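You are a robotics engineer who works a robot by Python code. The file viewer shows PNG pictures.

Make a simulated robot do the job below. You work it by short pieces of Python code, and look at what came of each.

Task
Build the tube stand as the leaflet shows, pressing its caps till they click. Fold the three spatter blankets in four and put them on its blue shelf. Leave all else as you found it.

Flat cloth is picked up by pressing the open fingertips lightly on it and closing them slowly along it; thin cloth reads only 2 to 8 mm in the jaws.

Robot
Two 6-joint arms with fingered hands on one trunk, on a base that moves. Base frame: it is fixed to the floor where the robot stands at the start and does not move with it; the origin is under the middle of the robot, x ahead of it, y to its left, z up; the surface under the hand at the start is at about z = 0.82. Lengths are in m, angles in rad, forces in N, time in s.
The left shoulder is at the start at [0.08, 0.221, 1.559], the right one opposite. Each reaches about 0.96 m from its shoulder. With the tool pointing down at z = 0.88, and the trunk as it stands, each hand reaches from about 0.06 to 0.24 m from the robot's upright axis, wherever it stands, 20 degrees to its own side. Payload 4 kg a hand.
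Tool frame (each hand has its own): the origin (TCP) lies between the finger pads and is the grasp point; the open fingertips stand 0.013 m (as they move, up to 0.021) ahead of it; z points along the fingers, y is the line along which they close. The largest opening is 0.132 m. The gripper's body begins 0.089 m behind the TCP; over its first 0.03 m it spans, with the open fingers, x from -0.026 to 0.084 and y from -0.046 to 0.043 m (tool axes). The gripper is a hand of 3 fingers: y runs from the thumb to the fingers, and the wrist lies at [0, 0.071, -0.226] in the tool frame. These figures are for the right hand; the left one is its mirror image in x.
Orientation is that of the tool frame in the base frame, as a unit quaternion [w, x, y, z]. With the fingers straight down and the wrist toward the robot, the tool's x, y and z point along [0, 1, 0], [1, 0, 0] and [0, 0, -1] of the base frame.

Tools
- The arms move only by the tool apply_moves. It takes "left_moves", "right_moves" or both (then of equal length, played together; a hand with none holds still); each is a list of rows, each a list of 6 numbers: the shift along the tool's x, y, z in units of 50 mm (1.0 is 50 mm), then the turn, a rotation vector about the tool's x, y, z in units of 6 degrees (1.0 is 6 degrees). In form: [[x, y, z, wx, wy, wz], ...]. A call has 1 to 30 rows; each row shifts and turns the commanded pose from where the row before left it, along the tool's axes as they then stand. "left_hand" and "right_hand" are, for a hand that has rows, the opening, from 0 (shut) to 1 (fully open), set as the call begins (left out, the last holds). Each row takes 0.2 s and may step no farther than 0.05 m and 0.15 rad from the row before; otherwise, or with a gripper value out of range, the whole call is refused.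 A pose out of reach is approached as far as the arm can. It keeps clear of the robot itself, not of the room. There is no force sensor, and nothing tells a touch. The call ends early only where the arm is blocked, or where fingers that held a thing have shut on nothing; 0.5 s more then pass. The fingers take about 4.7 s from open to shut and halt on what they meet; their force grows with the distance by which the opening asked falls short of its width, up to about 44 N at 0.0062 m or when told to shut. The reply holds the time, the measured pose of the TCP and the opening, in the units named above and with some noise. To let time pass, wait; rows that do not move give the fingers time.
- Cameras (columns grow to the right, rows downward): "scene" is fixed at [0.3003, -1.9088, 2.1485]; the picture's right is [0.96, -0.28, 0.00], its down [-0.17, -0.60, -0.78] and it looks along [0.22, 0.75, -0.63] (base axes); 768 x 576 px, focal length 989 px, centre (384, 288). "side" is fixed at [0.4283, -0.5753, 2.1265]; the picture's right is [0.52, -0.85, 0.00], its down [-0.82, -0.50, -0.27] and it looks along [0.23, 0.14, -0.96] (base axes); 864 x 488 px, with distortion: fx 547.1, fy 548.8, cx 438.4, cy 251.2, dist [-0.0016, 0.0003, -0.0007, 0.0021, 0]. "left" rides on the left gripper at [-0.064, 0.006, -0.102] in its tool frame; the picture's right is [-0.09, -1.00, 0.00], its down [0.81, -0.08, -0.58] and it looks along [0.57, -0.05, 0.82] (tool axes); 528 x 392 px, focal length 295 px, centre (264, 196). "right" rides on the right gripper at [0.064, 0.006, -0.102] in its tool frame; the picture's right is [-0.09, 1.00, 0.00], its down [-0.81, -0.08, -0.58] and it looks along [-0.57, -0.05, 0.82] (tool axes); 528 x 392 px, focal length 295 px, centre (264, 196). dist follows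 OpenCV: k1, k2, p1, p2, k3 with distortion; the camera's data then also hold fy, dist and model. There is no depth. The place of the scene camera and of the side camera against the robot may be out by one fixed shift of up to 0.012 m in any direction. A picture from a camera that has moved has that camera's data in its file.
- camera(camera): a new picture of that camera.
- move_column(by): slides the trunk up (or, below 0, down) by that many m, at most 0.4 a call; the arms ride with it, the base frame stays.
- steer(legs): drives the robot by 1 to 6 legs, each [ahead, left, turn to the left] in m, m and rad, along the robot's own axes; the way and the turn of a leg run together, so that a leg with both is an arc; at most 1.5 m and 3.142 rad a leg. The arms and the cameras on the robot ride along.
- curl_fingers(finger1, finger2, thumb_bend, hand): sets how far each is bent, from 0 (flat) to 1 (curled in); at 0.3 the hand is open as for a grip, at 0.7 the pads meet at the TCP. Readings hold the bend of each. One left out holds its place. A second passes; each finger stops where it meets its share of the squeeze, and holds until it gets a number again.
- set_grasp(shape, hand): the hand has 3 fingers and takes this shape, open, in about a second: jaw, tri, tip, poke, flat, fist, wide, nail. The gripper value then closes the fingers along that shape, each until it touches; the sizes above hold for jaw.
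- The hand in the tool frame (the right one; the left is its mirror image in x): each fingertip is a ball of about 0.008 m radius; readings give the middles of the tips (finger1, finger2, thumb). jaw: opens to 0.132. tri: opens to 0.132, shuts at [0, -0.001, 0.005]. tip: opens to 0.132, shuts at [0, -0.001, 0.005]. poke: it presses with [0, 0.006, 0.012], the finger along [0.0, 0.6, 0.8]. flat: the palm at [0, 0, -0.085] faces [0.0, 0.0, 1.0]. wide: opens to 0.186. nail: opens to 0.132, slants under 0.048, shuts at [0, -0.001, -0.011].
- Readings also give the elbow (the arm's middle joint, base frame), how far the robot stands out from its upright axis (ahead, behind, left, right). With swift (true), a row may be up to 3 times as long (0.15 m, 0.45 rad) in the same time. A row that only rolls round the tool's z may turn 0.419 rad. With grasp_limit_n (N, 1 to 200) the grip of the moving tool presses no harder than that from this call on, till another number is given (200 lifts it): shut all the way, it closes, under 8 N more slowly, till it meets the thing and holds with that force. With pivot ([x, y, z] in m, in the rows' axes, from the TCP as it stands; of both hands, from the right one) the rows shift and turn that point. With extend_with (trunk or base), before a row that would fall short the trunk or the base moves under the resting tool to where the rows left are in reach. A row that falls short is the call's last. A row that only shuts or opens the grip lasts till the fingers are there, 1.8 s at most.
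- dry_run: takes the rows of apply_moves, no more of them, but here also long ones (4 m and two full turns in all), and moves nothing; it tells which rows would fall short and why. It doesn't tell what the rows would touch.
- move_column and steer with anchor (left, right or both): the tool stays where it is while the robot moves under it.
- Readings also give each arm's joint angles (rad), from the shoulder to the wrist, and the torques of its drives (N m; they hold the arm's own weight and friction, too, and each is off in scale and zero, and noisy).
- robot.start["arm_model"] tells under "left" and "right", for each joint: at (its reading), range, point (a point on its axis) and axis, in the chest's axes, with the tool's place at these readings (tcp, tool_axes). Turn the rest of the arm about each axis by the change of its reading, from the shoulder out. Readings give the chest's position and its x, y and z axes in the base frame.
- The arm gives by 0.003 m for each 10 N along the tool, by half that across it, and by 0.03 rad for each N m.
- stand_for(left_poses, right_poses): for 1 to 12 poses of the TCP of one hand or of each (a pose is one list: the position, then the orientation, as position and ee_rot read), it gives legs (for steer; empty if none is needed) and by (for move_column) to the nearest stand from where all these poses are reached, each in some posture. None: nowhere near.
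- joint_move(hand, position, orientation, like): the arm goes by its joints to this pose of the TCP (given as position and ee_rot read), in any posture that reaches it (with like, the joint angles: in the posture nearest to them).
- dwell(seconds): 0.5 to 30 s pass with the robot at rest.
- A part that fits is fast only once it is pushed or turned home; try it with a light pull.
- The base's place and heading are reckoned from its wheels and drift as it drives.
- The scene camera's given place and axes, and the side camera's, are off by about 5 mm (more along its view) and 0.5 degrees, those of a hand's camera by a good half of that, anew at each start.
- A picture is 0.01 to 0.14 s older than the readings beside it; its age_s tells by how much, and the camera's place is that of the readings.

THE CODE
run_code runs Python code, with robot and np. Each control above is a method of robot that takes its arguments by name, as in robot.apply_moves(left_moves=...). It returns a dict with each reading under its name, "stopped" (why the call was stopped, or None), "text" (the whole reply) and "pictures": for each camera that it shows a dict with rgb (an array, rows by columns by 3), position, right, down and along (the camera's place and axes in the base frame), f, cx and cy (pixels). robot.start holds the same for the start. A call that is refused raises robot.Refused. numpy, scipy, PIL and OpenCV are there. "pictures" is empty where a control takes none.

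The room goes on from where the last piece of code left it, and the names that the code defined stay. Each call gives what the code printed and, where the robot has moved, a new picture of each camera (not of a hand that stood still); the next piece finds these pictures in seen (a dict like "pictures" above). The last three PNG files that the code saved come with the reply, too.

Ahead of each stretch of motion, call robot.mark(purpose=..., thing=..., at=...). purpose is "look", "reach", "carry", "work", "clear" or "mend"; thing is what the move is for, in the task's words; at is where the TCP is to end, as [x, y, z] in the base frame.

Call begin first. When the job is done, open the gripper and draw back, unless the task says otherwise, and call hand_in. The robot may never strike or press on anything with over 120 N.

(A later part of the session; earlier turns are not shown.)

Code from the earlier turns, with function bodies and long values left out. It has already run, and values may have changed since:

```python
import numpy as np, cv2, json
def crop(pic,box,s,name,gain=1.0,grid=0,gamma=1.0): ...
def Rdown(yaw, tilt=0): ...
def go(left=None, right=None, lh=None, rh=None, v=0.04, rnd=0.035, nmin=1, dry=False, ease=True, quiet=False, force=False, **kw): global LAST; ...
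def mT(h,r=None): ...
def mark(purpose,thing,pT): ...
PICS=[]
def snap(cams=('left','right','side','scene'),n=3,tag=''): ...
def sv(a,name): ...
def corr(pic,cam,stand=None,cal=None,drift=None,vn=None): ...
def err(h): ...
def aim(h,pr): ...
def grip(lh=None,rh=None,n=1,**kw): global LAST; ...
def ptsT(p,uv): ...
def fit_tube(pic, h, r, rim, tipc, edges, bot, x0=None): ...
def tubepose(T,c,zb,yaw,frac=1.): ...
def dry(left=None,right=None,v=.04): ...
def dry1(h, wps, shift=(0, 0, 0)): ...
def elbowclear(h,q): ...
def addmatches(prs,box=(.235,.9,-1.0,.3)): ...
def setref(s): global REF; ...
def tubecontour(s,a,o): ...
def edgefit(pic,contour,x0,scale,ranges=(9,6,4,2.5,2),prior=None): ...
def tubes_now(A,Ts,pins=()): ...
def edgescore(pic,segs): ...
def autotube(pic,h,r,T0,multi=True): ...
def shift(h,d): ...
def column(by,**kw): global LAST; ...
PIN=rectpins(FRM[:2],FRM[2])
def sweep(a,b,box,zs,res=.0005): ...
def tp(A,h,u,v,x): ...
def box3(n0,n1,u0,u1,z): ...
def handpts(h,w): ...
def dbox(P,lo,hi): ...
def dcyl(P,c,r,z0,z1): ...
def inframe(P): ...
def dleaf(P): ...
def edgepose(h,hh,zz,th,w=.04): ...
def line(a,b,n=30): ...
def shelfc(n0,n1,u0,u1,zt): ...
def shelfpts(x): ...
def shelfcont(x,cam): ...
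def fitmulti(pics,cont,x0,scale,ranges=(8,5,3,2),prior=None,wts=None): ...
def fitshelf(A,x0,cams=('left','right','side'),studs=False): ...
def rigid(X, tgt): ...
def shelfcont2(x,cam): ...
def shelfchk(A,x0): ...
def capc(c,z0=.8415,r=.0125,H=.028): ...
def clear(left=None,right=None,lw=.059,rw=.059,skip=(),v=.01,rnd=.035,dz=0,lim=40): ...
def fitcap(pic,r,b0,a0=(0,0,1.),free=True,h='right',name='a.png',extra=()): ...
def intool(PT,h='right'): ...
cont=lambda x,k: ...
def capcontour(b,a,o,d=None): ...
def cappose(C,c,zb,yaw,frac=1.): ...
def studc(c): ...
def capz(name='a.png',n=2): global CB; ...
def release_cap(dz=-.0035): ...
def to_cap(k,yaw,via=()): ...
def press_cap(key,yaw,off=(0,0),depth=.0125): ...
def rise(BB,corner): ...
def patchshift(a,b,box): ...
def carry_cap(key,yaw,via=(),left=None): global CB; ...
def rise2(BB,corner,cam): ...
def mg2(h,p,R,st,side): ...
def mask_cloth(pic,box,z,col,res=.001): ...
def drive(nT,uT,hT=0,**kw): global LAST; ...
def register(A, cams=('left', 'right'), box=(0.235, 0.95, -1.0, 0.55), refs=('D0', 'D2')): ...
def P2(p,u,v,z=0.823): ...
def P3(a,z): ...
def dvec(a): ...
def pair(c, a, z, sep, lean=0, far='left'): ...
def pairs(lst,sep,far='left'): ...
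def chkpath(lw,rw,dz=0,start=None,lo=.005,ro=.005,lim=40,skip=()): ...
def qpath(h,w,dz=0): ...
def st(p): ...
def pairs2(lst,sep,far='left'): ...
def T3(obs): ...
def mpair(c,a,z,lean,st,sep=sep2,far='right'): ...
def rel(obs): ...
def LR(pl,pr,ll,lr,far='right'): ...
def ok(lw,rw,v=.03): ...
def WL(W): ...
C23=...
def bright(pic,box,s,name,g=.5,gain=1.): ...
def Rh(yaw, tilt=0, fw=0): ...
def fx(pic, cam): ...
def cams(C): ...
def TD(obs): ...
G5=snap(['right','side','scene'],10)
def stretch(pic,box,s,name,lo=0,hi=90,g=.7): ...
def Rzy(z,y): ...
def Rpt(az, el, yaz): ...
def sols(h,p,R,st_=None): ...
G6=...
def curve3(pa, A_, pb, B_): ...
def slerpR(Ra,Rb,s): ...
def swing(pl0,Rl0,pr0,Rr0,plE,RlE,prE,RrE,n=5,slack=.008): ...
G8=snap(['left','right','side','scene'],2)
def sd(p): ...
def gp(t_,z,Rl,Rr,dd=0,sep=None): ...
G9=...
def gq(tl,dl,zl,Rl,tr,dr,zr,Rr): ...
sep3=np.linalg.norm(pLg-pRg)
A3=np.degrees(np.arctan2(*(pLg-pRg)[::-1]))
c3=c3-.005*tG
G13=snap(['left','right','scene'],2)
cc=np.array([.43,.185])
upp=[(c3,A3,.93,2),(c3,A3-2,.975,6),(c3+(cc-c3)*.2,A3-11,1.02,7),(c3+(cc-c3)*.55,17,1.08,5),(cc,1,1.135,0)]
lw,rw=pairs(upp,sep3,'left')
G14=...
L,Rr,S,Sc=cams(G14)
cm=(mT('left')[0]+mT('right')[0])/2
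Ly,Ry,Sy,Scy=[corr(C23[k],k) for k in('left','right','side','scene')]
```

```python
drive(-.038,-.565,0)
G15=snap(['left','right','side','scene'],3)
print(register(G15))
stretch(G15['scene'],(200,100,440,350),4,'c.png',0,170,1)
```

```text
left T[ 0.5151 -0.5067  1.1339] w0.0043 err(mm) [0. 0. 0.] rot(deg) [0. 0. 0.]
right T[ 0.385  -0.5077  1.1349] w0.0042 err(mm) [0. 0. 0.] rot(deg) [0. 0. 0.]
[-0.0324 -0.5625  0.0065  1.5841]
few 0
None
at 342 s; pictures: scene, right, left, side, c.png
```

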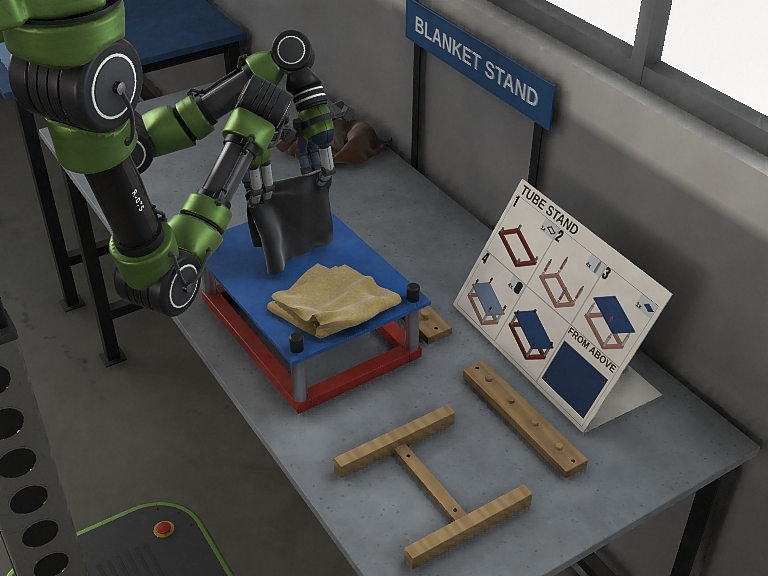

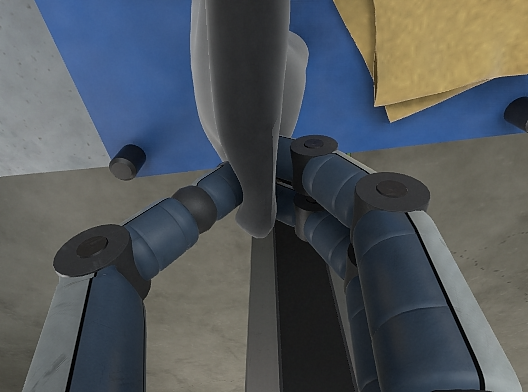

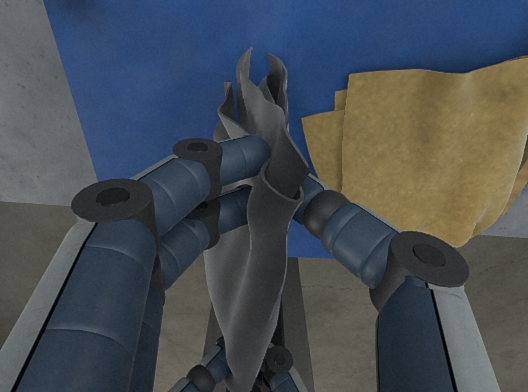

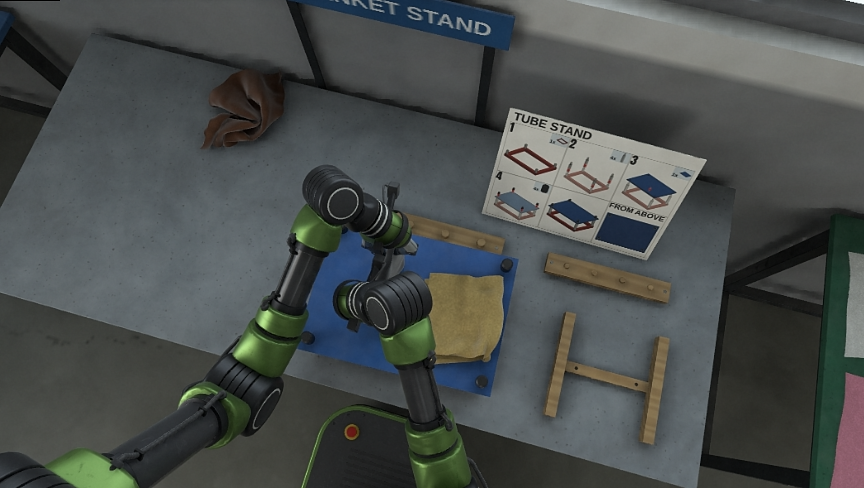

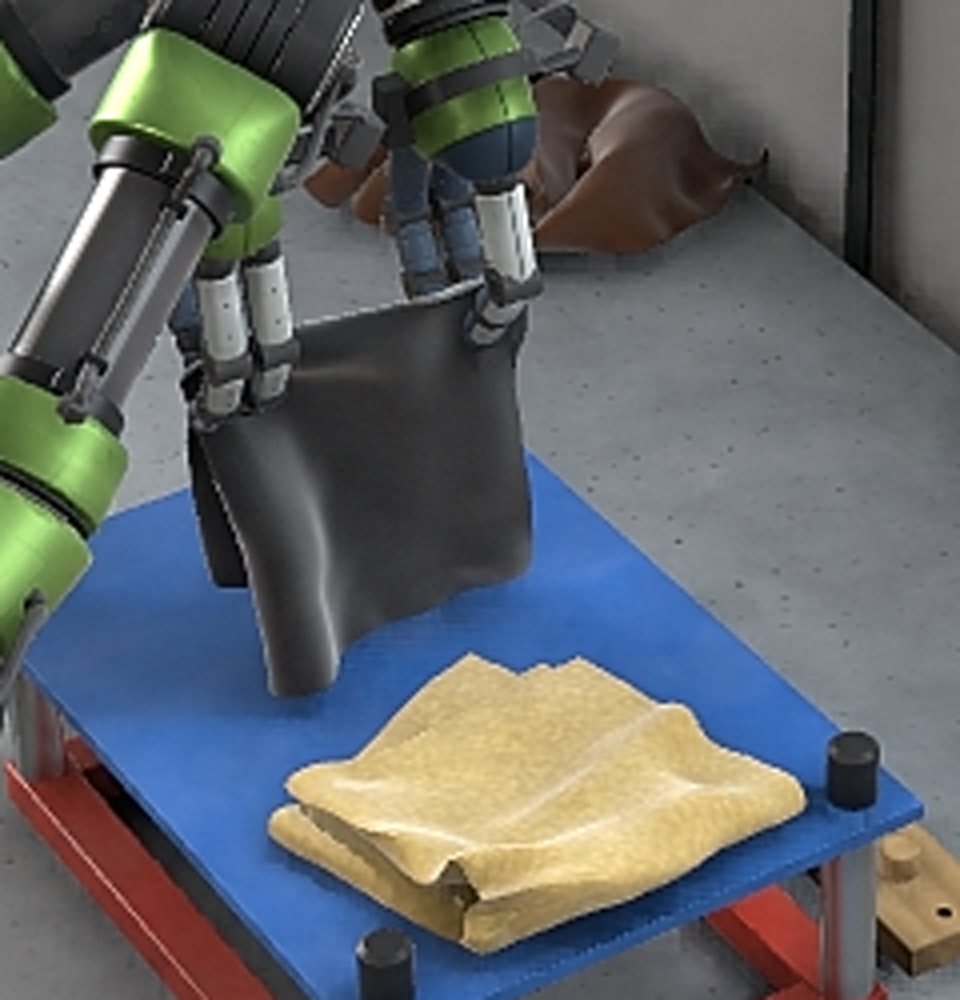

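```python
L,Rr=corr(G15['left'],'left'),corr(G15['right'],'right')
print('NL cap',P2(Rr,122,168,.9985),PIN['NL'],'Y top corner',P2(L,350,74,.975),'inner',P2(L,302,118,.972),'spine',P2(Rr,375,106,.981))
S0=corr(G15['side'],'side'); print(P2(S0,430,273,.975))
dn=[((.447,-.565),0,1.135,-6,1.135,-6),((.447,-.585),0,1.118,-10,1.120,-10),((.447,-.618),0,1.102,-14,1.108,-14),((.447,-.632),0,1.08,-17,1.085,-17),((.447,-.662),0,1.045,-21,1.052,-20),((.447,-.698),0,1.013,-25,1.026,-23)]
lw,rw=pairs2(dn,sep3,'left'); clear(lw,rw,.03,.03); ok(lw,rw,v=.02)
```

```text
NL cap [ 0.3247 -0.3752  0.9985] [ 0.3115 -0.3768] Y top corner [ 0.5299 -0.5803  0.975 ] inner [ 0.4878 -0.548   0.972 ] spine [ 0.3563 -0.6076  0.981 ]
[ 0.5134 -0.5851  0.975 ]
left margin 0.23 jump 0.08 elbow 0.315 {'shelf': (23.9, 0.96, 0.0), 'capped': (37.9, 0.96, 2.0)}
right margin 0.2 jump 0.04 elbow 0.190 {'shelf': (36.6, 0.96, 9.0), 'capped': (37.2, 0.96, 10.0)}
hand-hand -2
dry: OK 14
at 342 s; pictures: scene, side
```

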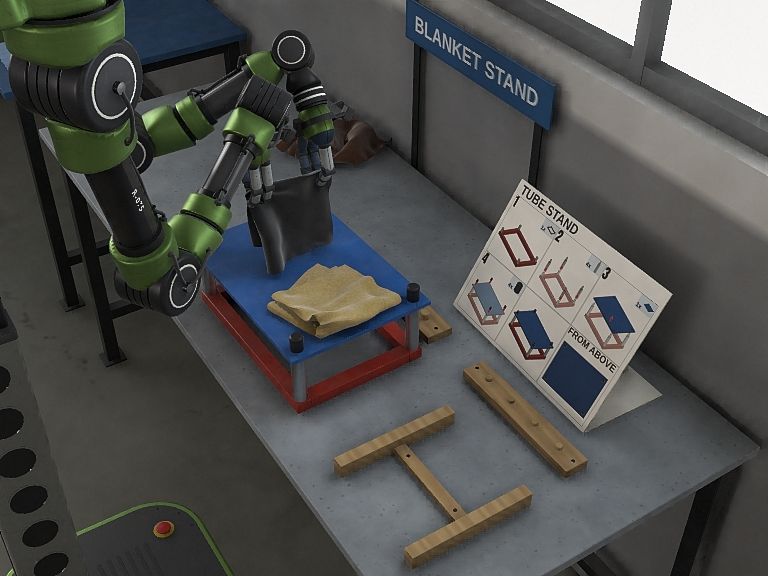

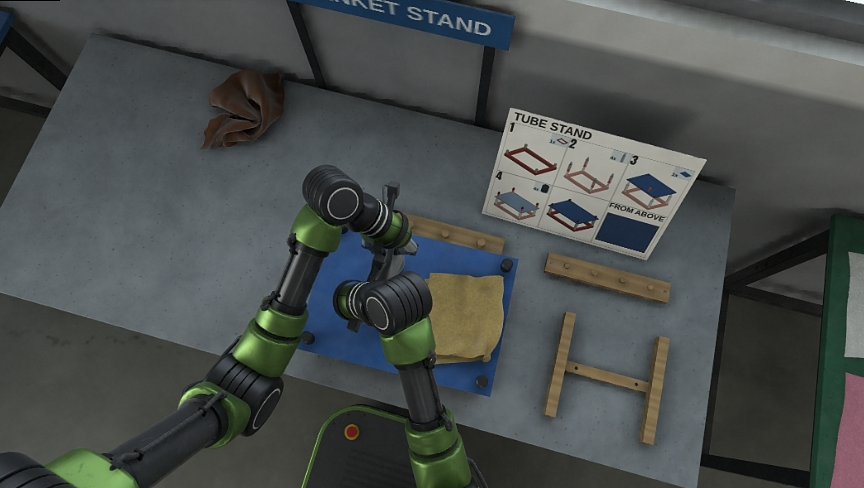

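```python
DR=[np.array([-.0148,-.003,-.012]),np.array([.43,-.5])]
dn=[((.452,-.565),2,1.136,-6,1.137,-6),((.452,-.585),3,1.118,-10,1.121,-10),((.453,-.614),4,1.102,-14,1.108,-14)]
lw,rw=pairs2(dn,sep3,'left')
if ok(lw,rw,v=.02):
    r=go(lw,rw,v=.02)
    G16=snap(['left','right','side','scene'],2)
    stretch(G16['scene'],(220,130,440,350),4,'c.png',0,170,.85)
    sv(np.hstack([bright(G16['left'],(100,0,428,330),1.6,None,.55,1.6),bright(G16['right'],(100,0,428,330),1.6,None,.6,1.2)]),'b.png')
```

```text
dry: OK 7
left rows 7 margin 0.23 jump 0.07 q [-0.5   0.47  1.41  0.38 -1.63  2.21]
right rows 7 margin 0.23 jump 0.09 q [-0.1  -0.03  2.01  0.97 -1.78  1.93]
left T[ 0.5173 -0.6125  1.1021] w0.0044 err(mm) [-0.7 -3.   0.1] rot(deg) [0.1 0.2 0. ]
right T[ 0.3882 -0.6218  1.108 ] w0.0040 err(mm) [ 0.1 -3.3  0. ] rot(deg) [0.1 0.  0.2]
at 344 s; pictures: scene, right, left, side, c.png, b.png
```

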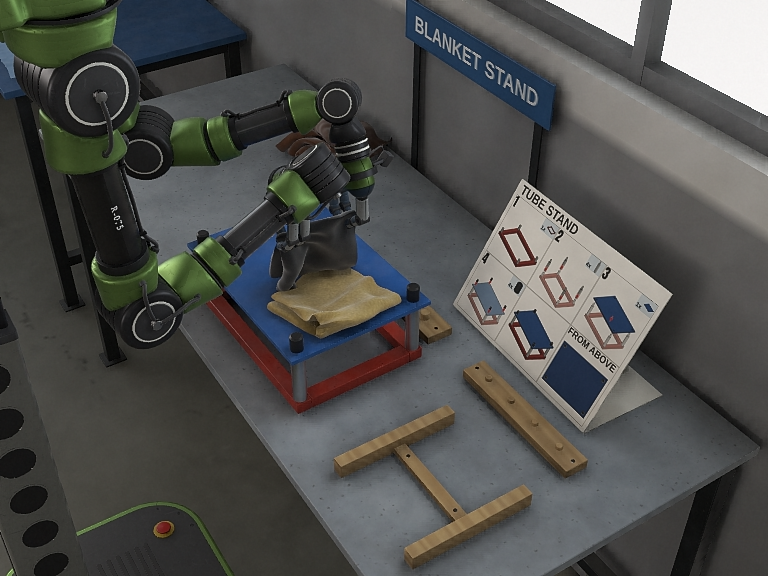

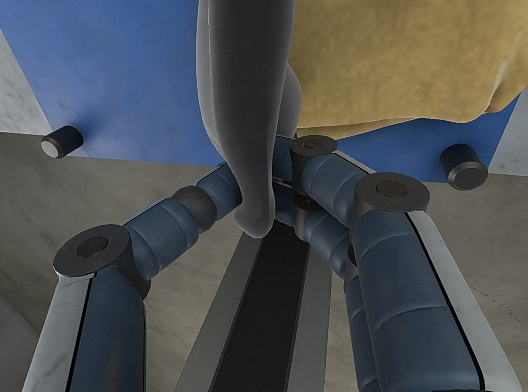

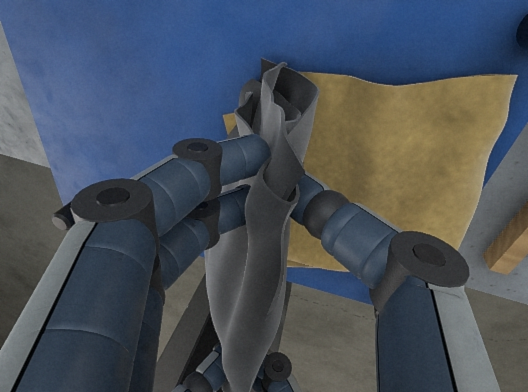

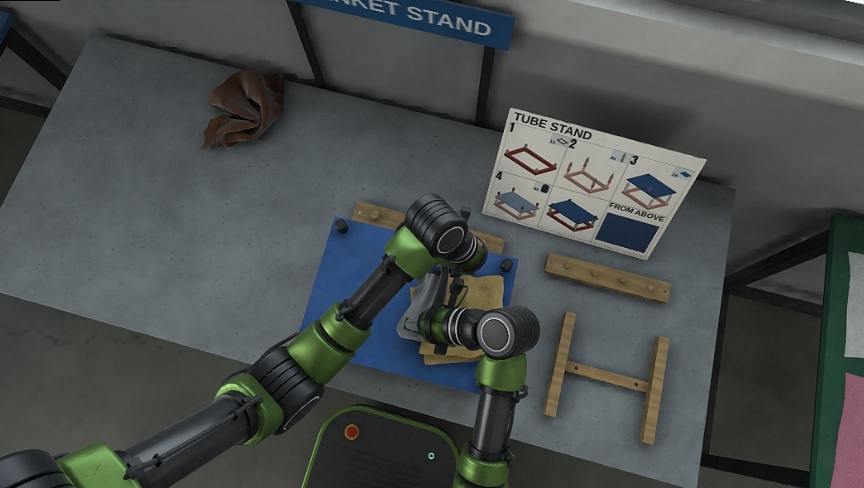

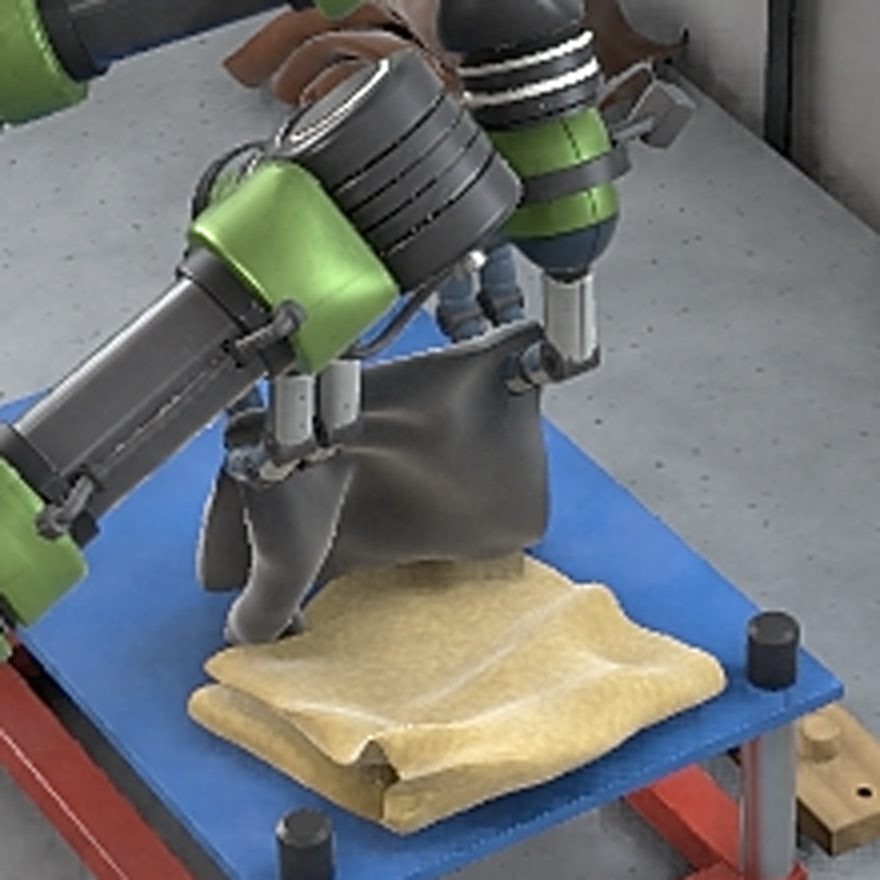

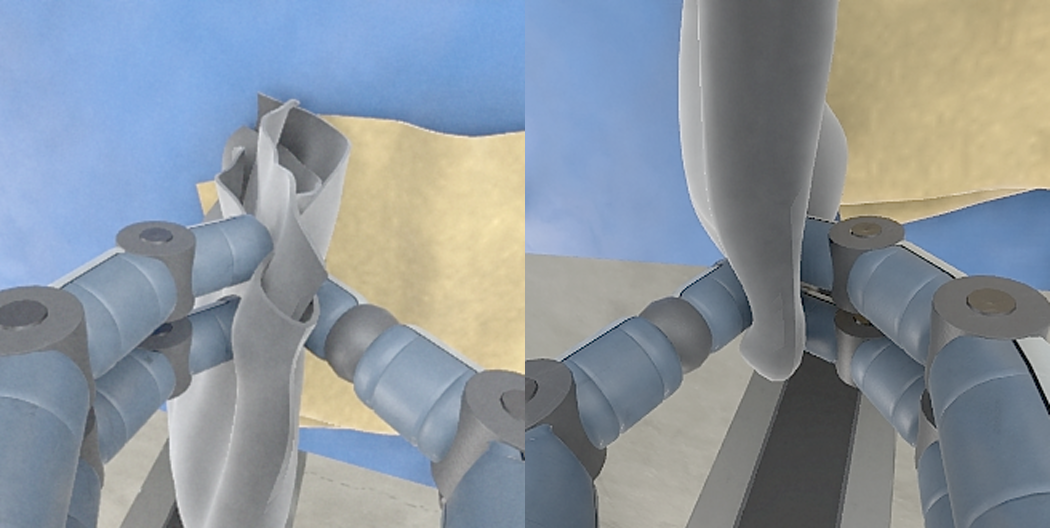

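```python
L,Rr,S,Sc=cams(G16)
print('trail spine',T3([(S,399,336),(Sc,275,277.5)]))
for z in(.975,.985): print('lead spine',P2(Sc,283.5,290.5,z))
print('lead outer',P2(L,261,58,.972),'trail inner',P2(L,286,63,.985),'trail outer',P2(L,252,92,.985))
stretch(G16['side'],(380,240,520,380),6,'a.png',0,170,.8)
```

```text
trail spine (array([ 0.3853, -0.5582,  0.9837]), array([5.1, 5.1]))
lead spine [ 0.3903 -0.5934  0.975 ]
lead spine [ 0.385  -0.6048  0.985 ]
lead outer [ 0.5375 -0.574   0.972 ] trail inner [ 0.5406 -0.5946  0.985 ] trail outer [ 0.5161 -0.574   0.985 ]
at 344 s; pictures: a.png
```

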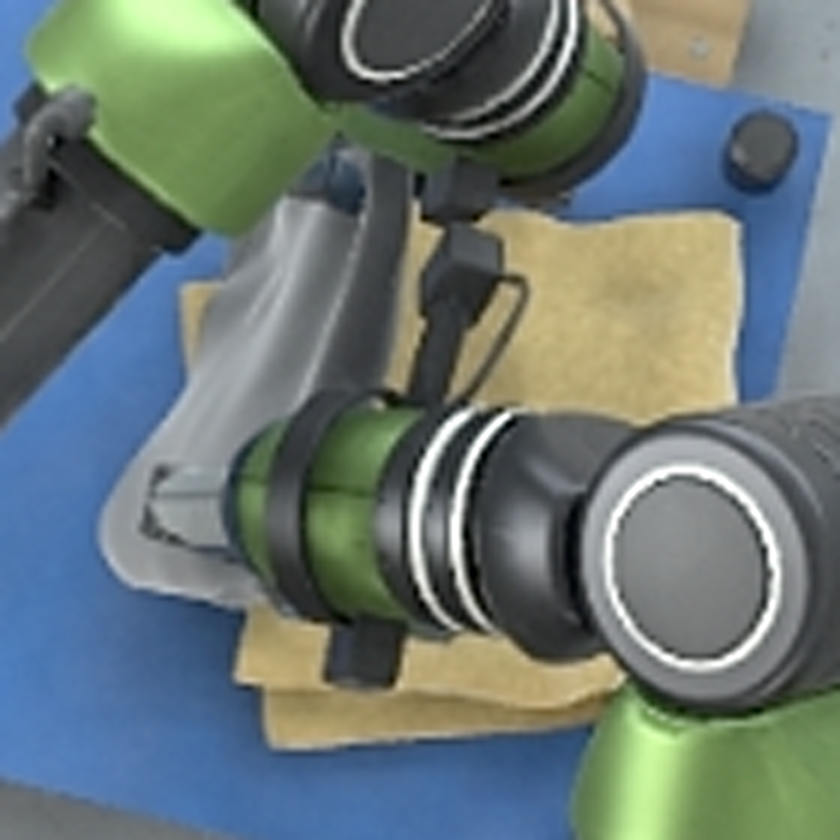

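```python
def LRf(pl,pr,ll,lr): return LR(pl,pr,ll,lr,'left')
W=[LRf((.515,-.614,1.100),(.390,-.650,1.106),-15,-15),LRf((.516,-.622,1.078),(.392,-.662,1.084),-17,-17),LRf((.520,-.652,1.043),(.395,-.686,1.052),-21,-20),LRf((.524,-.690,1.013),(.397,-.712,1.027),-25,-22)]
print([round(np.linalg.norm(a[0]-b[0]),4) for a,b in W]); lw,rw=WL(W); clear(lw,rw,.03,.03)
if ok(lw,rw,v=.018):
    r=go(lw,rw,v=.018)
    G17=snap(['left','right','side','scene'],2)
    stretch(G17['scene'],(220,160,440,380),4,'c.png',0,170,.85); stretch(G17['side'],(380,240,520,380),6,'a.png',0,170,.8)
    sv(np.hstack([bright(G17['left'],(0,0,528,392),1,None,.55,1.6),bright(G17['right'],(0,0,528,392),1,None,.6,1.2)]),'b.png')
```

```text
[np.float64(0.1302), np.float64(0.1304), np.float64(0.1299), np.float64(0.1296)]
left margin 0.38 jump 0.09 elbow 0.323 {'tubes': (28.9, 0.95, 2.0), 'shelf': (23.9, 0.95, 0.0), 'capped': (22.8, 0.95, 2.0)}
right margin 0.0 jump 0.04 elbow 0.213 {'shelf': (37.9, 0.95, 9.0)}
hand-hand -4
dry: OK 12
left rows 12 margin 0.39 jump 0.14 q [-0.67  0.77  0.64  0.19 -1.22  2.36]
right rows 12 margin 0.0 jump 0.07 q [ 0.21  0.01  1.67  1.09 -1.95  1.49]
left T[ 0.5239 -0.6936  1.0125] w0.0046 err(mm) [-0.1 -3.6 -0.5] rot(deg) [ 0.4  0.2 -0. ]
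right T[ 0.3973 -0.7153  1.0265] w0.0040 err(mm) [ 0.3 -3.3 -0.5] rot(deg) [ 0. -0.  0.]
at 347 s; pictures: scene, right, left, side, c.png, a.png, b.png
```

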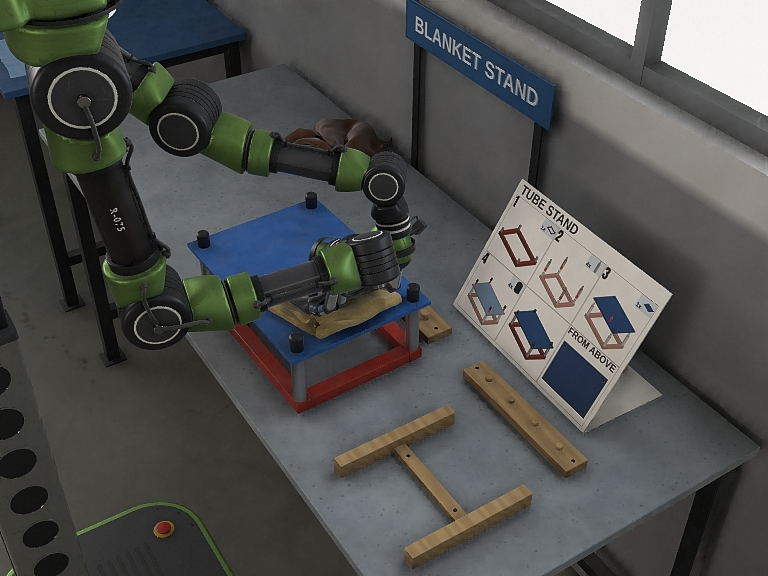

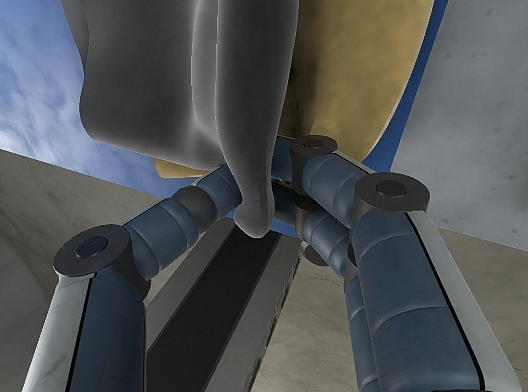

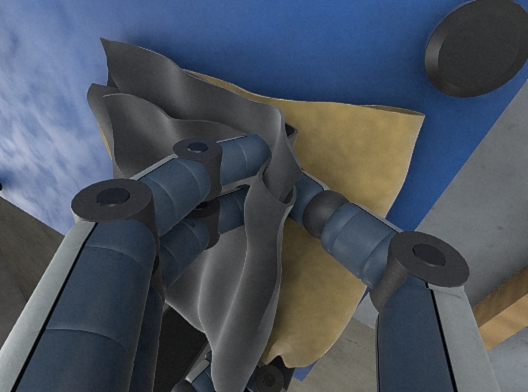

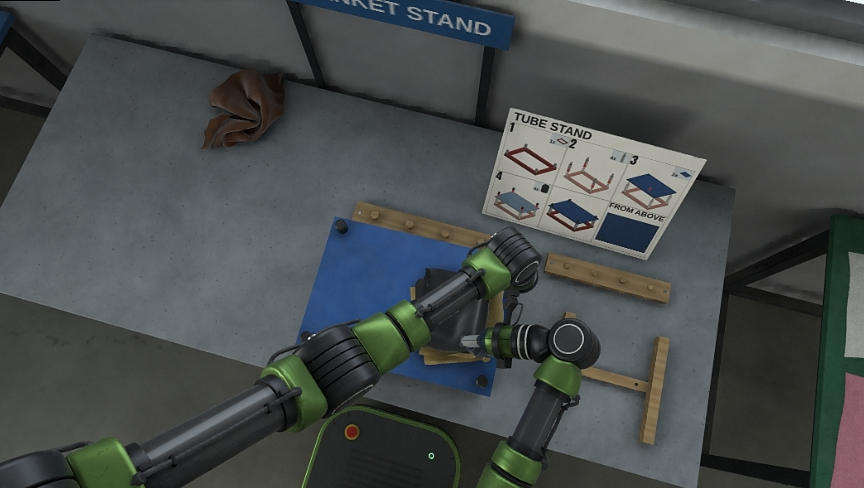

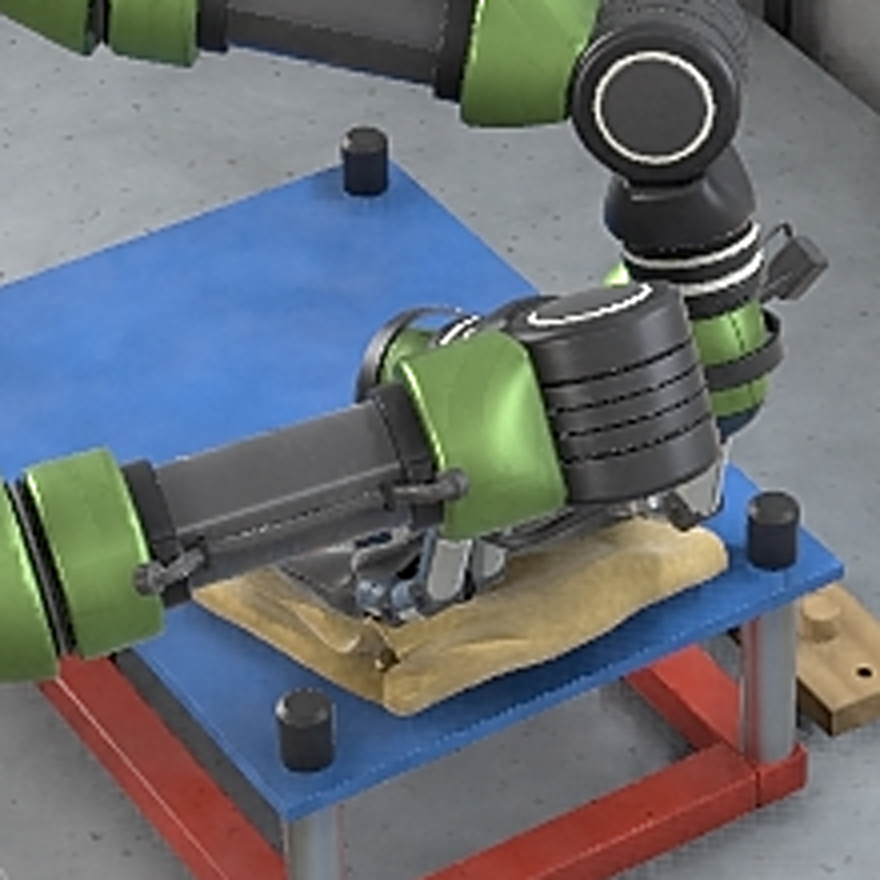

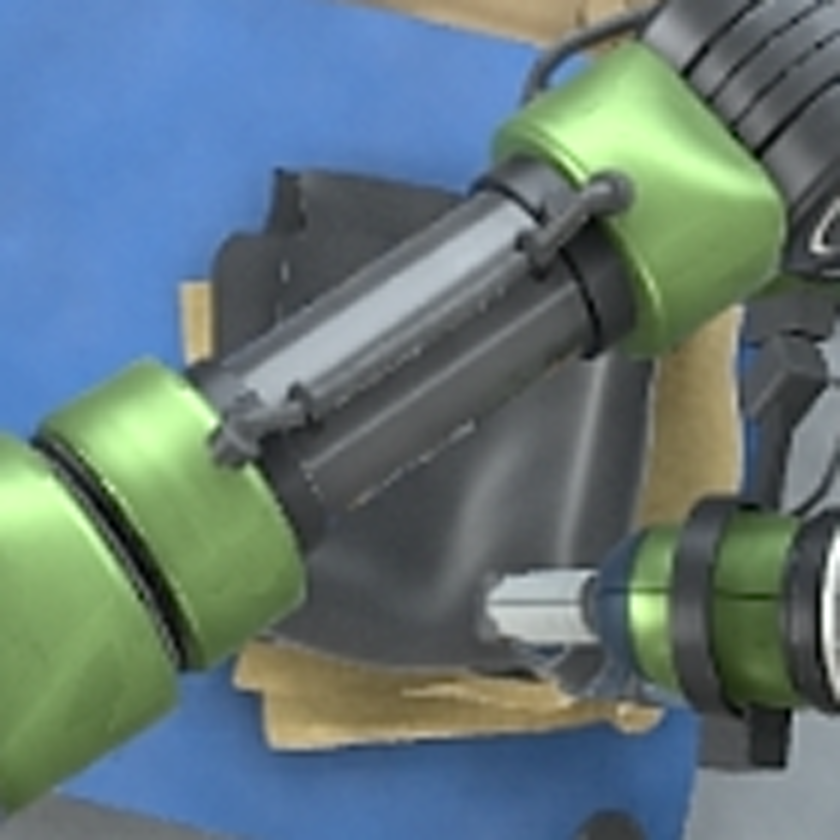

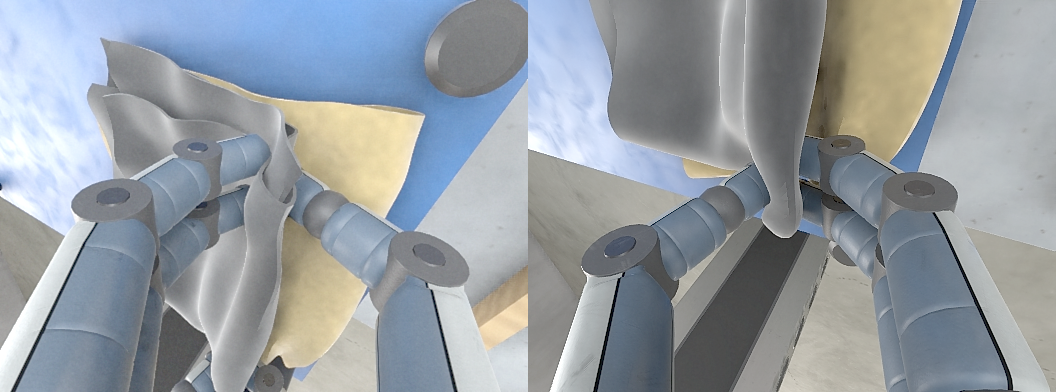

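```python
lw=[(np.array([.525,-.707,1.021]),Rdown(98,24)),(np.array([.527,-.733,1.04]),Rdown(97,20)),(np.array([.53,-.725,1.085]),Rdown(96,12)),(np.array([.52,-.60,1.13]),Rdown(100,0))]
rw=[(np.array([.397,-.728,1.034]),Rdown(-82,-19)),(np.array([.397,-.754,1.05]),Rdown(-85,-13)),(np.array([.39,-.755,1.09]),Rdown(-92,-6)),(np.array([.39,-.76,1.13]),Rdown(-105,0))]
clear(lw,rw,.04,.04)
if ok(lw,rw,v=.025):
    mark('clear','gray spatter blanket',lw[-1][0])
    grip(.2,.2)
    r=go(lw,rw,lh=.3,rh=.3,v=.025)
    G18=snap(['left','right','side','scene'],2)
    stretch(G18['scene'],(220,160,440,380),4,'c.png',0,170,.85); stretch(G18['side'],(380,240,520,380),6,'a.png',0,170,.8)
    sv(np.hstack([bright(G18['left'],(0,0,528,392),1,None,.55,1.6),bright(G18['right'],(0,0,528,392),1,None,.6,1.2)]),'b.png')
```

```text
left margin 0.44 jump 0.07 elbow 0.313 {'tubes': (26.9, 0.0, 2.0), 'shelf': (23.6, 0.0, 0.0), 'capped': (20.7, 0.0, 2.0)}
right margin 0.03 jump 0.03 elbow 0.209 {'shelf': (37.9, 0.0, 18.0)}
hand-hand -3
dry: OK 12
left T[ 0.5235 -0.6913  1.0136] w0.0274 err(mm) [-0.5 -1.3  0.6] rot(deg) [ 0.1  0.1 -0.1]
right T[ 0.3973 -0.7133  1.0269] w0.0269 err(mm) [ 0.3 -1.3 -0.1] rot(deg) [ 0.  -0.1 -0. ]
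left rows 12 margin 0.44 jump 0.15 q [-0.39  0.38  1.61  0.58 -1.57  2.26]
right rows 12 margin 0.03 jump 0.08 q [ 0.14 -0.05  2.17  0.74 -1.91  2.03]
left T[ 0.5195 -0.6017  1.131 ] w0.0393 err(mm) [-0.5 -1.7  1. ] rot(deg) [ 0.3 -0.1  0. ]
right T[ 0.3903 -0.7608  1.1302] w0.0391 err(mm) [ 0.3 -0.8  0.2] rot(deg) [0.4 0.  0.1]
at 353 s; pictures: scene, right, left, side, c.png, a.png, b.png
```

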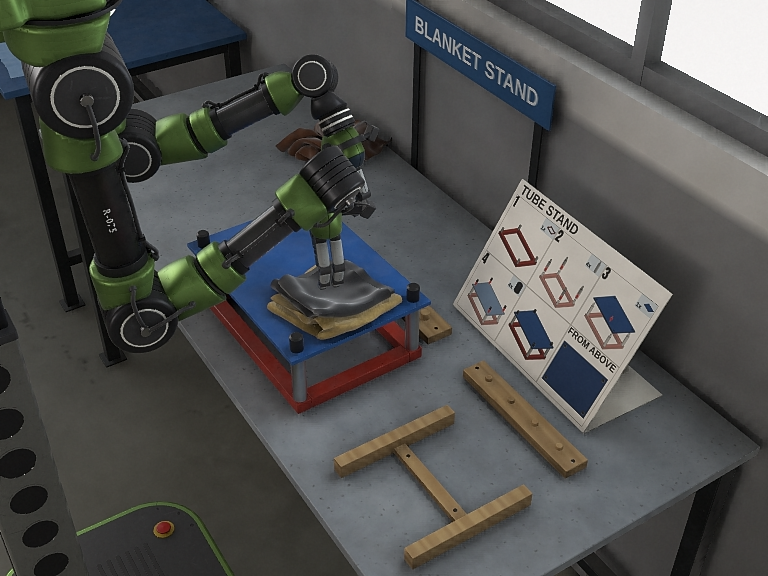

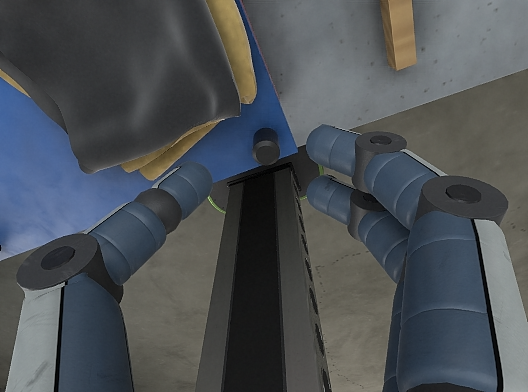

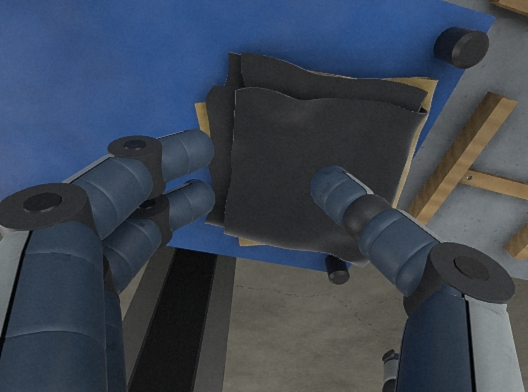

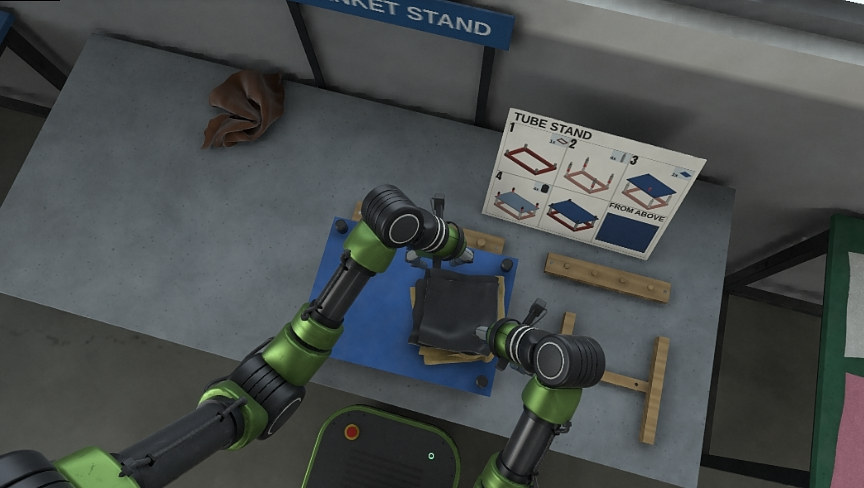

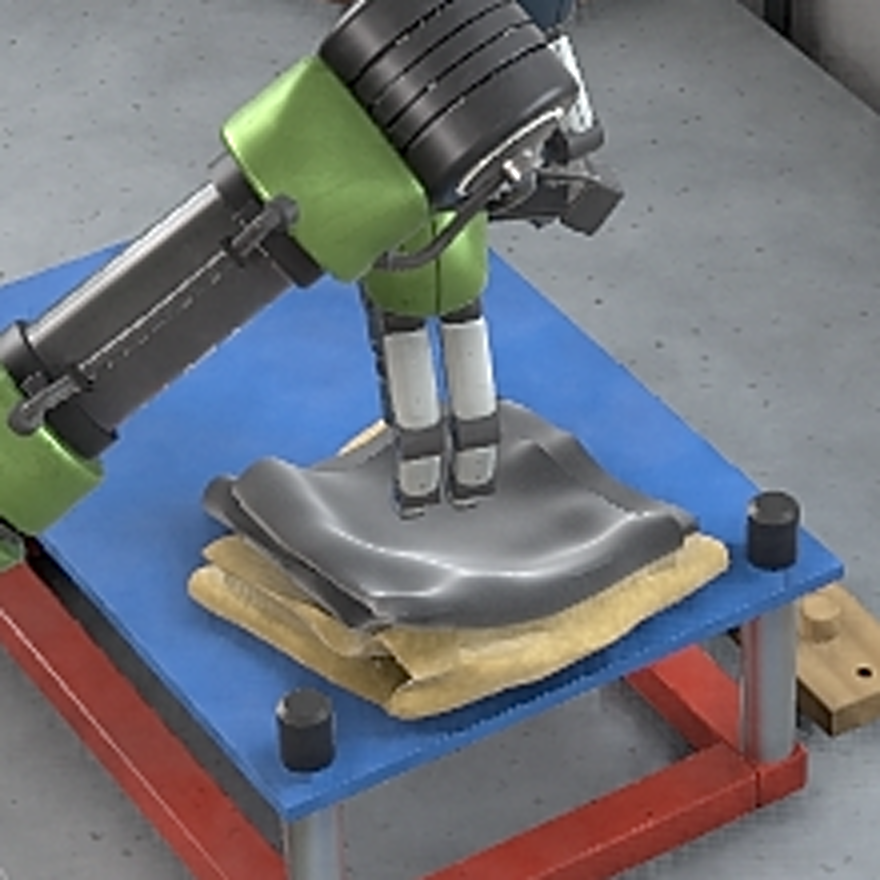

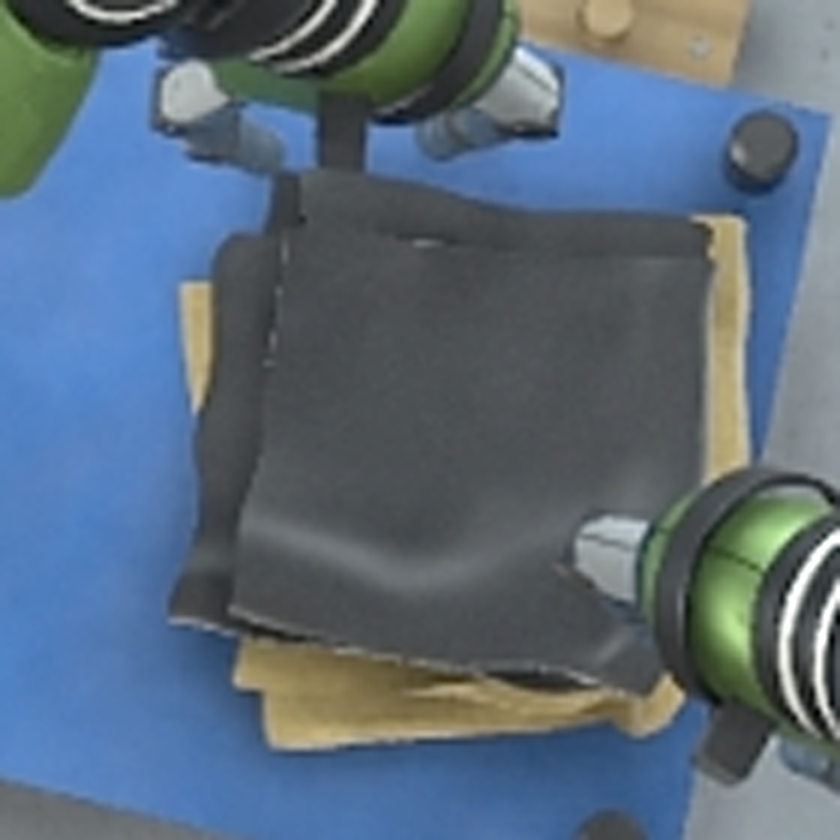

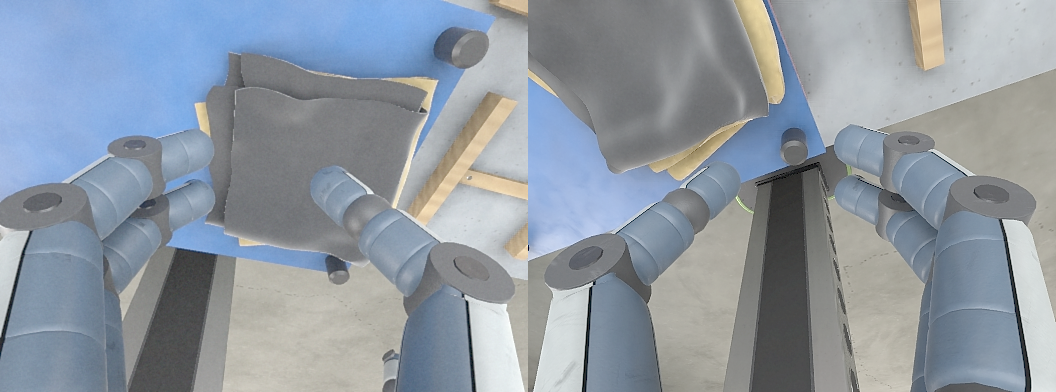

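```python
stretch(G8['side'],(190,60,300,165),9,'a.png',0,140,.8); stretch(G9['scene'],(268,110,398,172),8,'c.png',0,120,.7)
print(G5.keys(),G6.keys()); stretch(G6['left'],(300,0,400,40),8,'b.png',0,100,.7)
```

```text
dict_keys(['right', 'side', 'scene', 'r', 'tag']) dict_keys(['left', 'right', 'side', 'scene', 'r', 'tag'])
at 353 s; pictures: a.png, c.png, b.png
```

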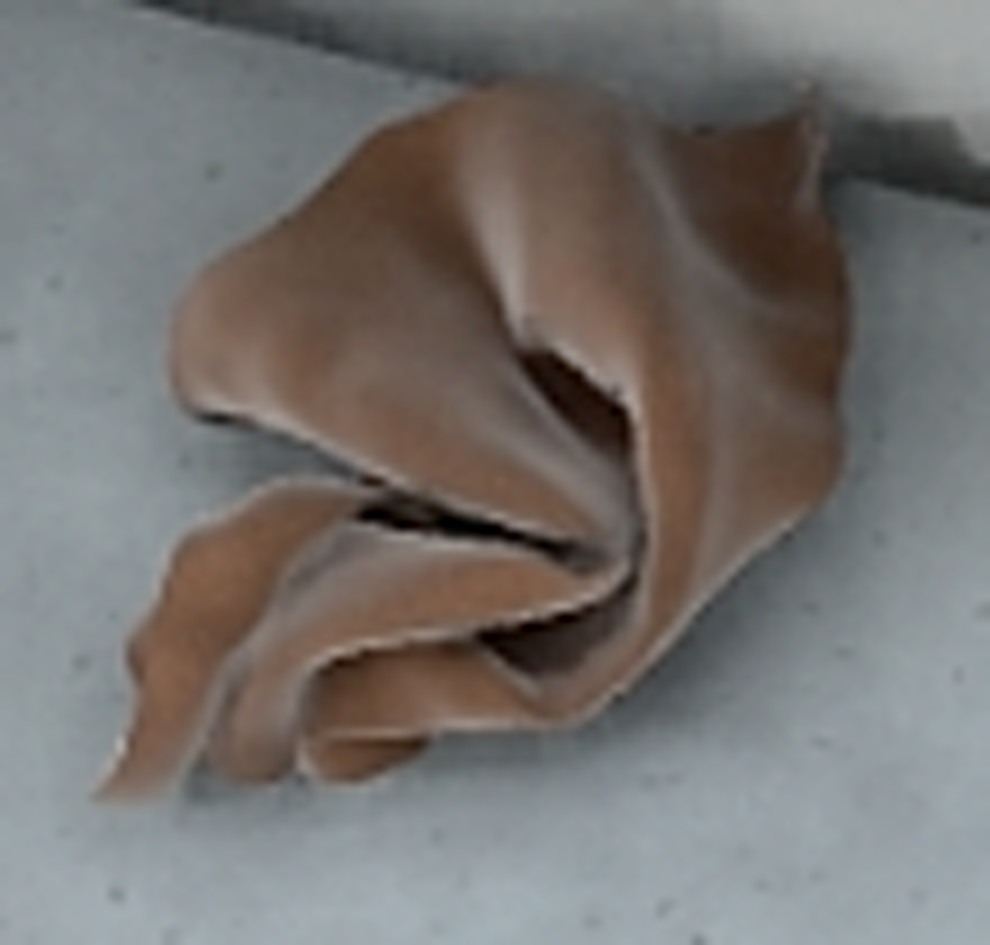

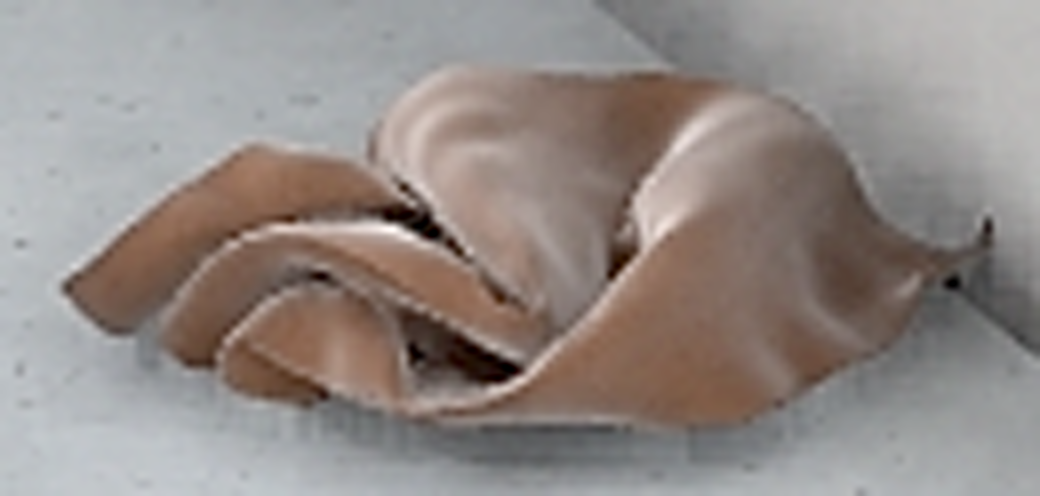

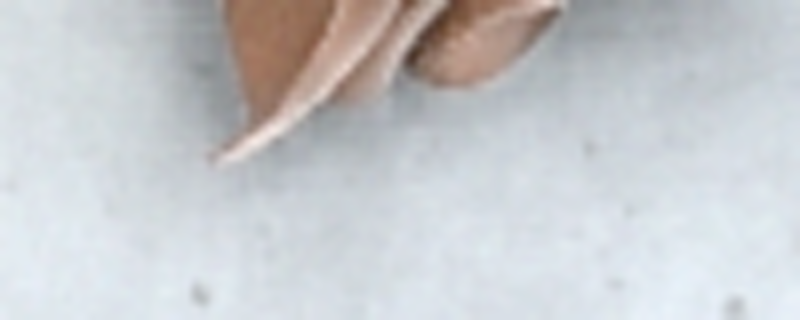

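```python
B0=snap(('side','scene'),6)
L,Rr,S,Sc=cams(B0)
sv(S['rgb'],'s.png')
crop(S,(110,60,300,220),5,'a.png',gamma=.6,grid=10)
crop(Sc,(200,70,330,180),7,'b.png',gamma=.6,grid=10)
print([ (p['tag'],[k for k in p if k in('left','right')]) for p in PICS][-25:])
```

```text
[('', []), ('', ['left', 'right']), ('', ['left']), ('', ['left']), ('', ['left']), ('', ['left', 'right']), ('', ['left', 'right']), ('', ['left', 'right']), ('', ['right']), ('', ['left', 'right']), ('', ['left', 'right']), ('', ['right']), ('', ['left', 'right']), ('', ['left', 'right']), ('', ['left', 'right']), ('', ['left', 'right']), ('', ['left', 'right']), ('', ['left', 'right']), ('', ['left', 'right']), ('', ['left', 'right']), ('', ['left', 'right']), ('', ['left', 'right']), ('', ['left', 'right']), ('', ['left', 'right']), ('', [])]
at 353 s; pictures: s.png, a.png, b.png
```

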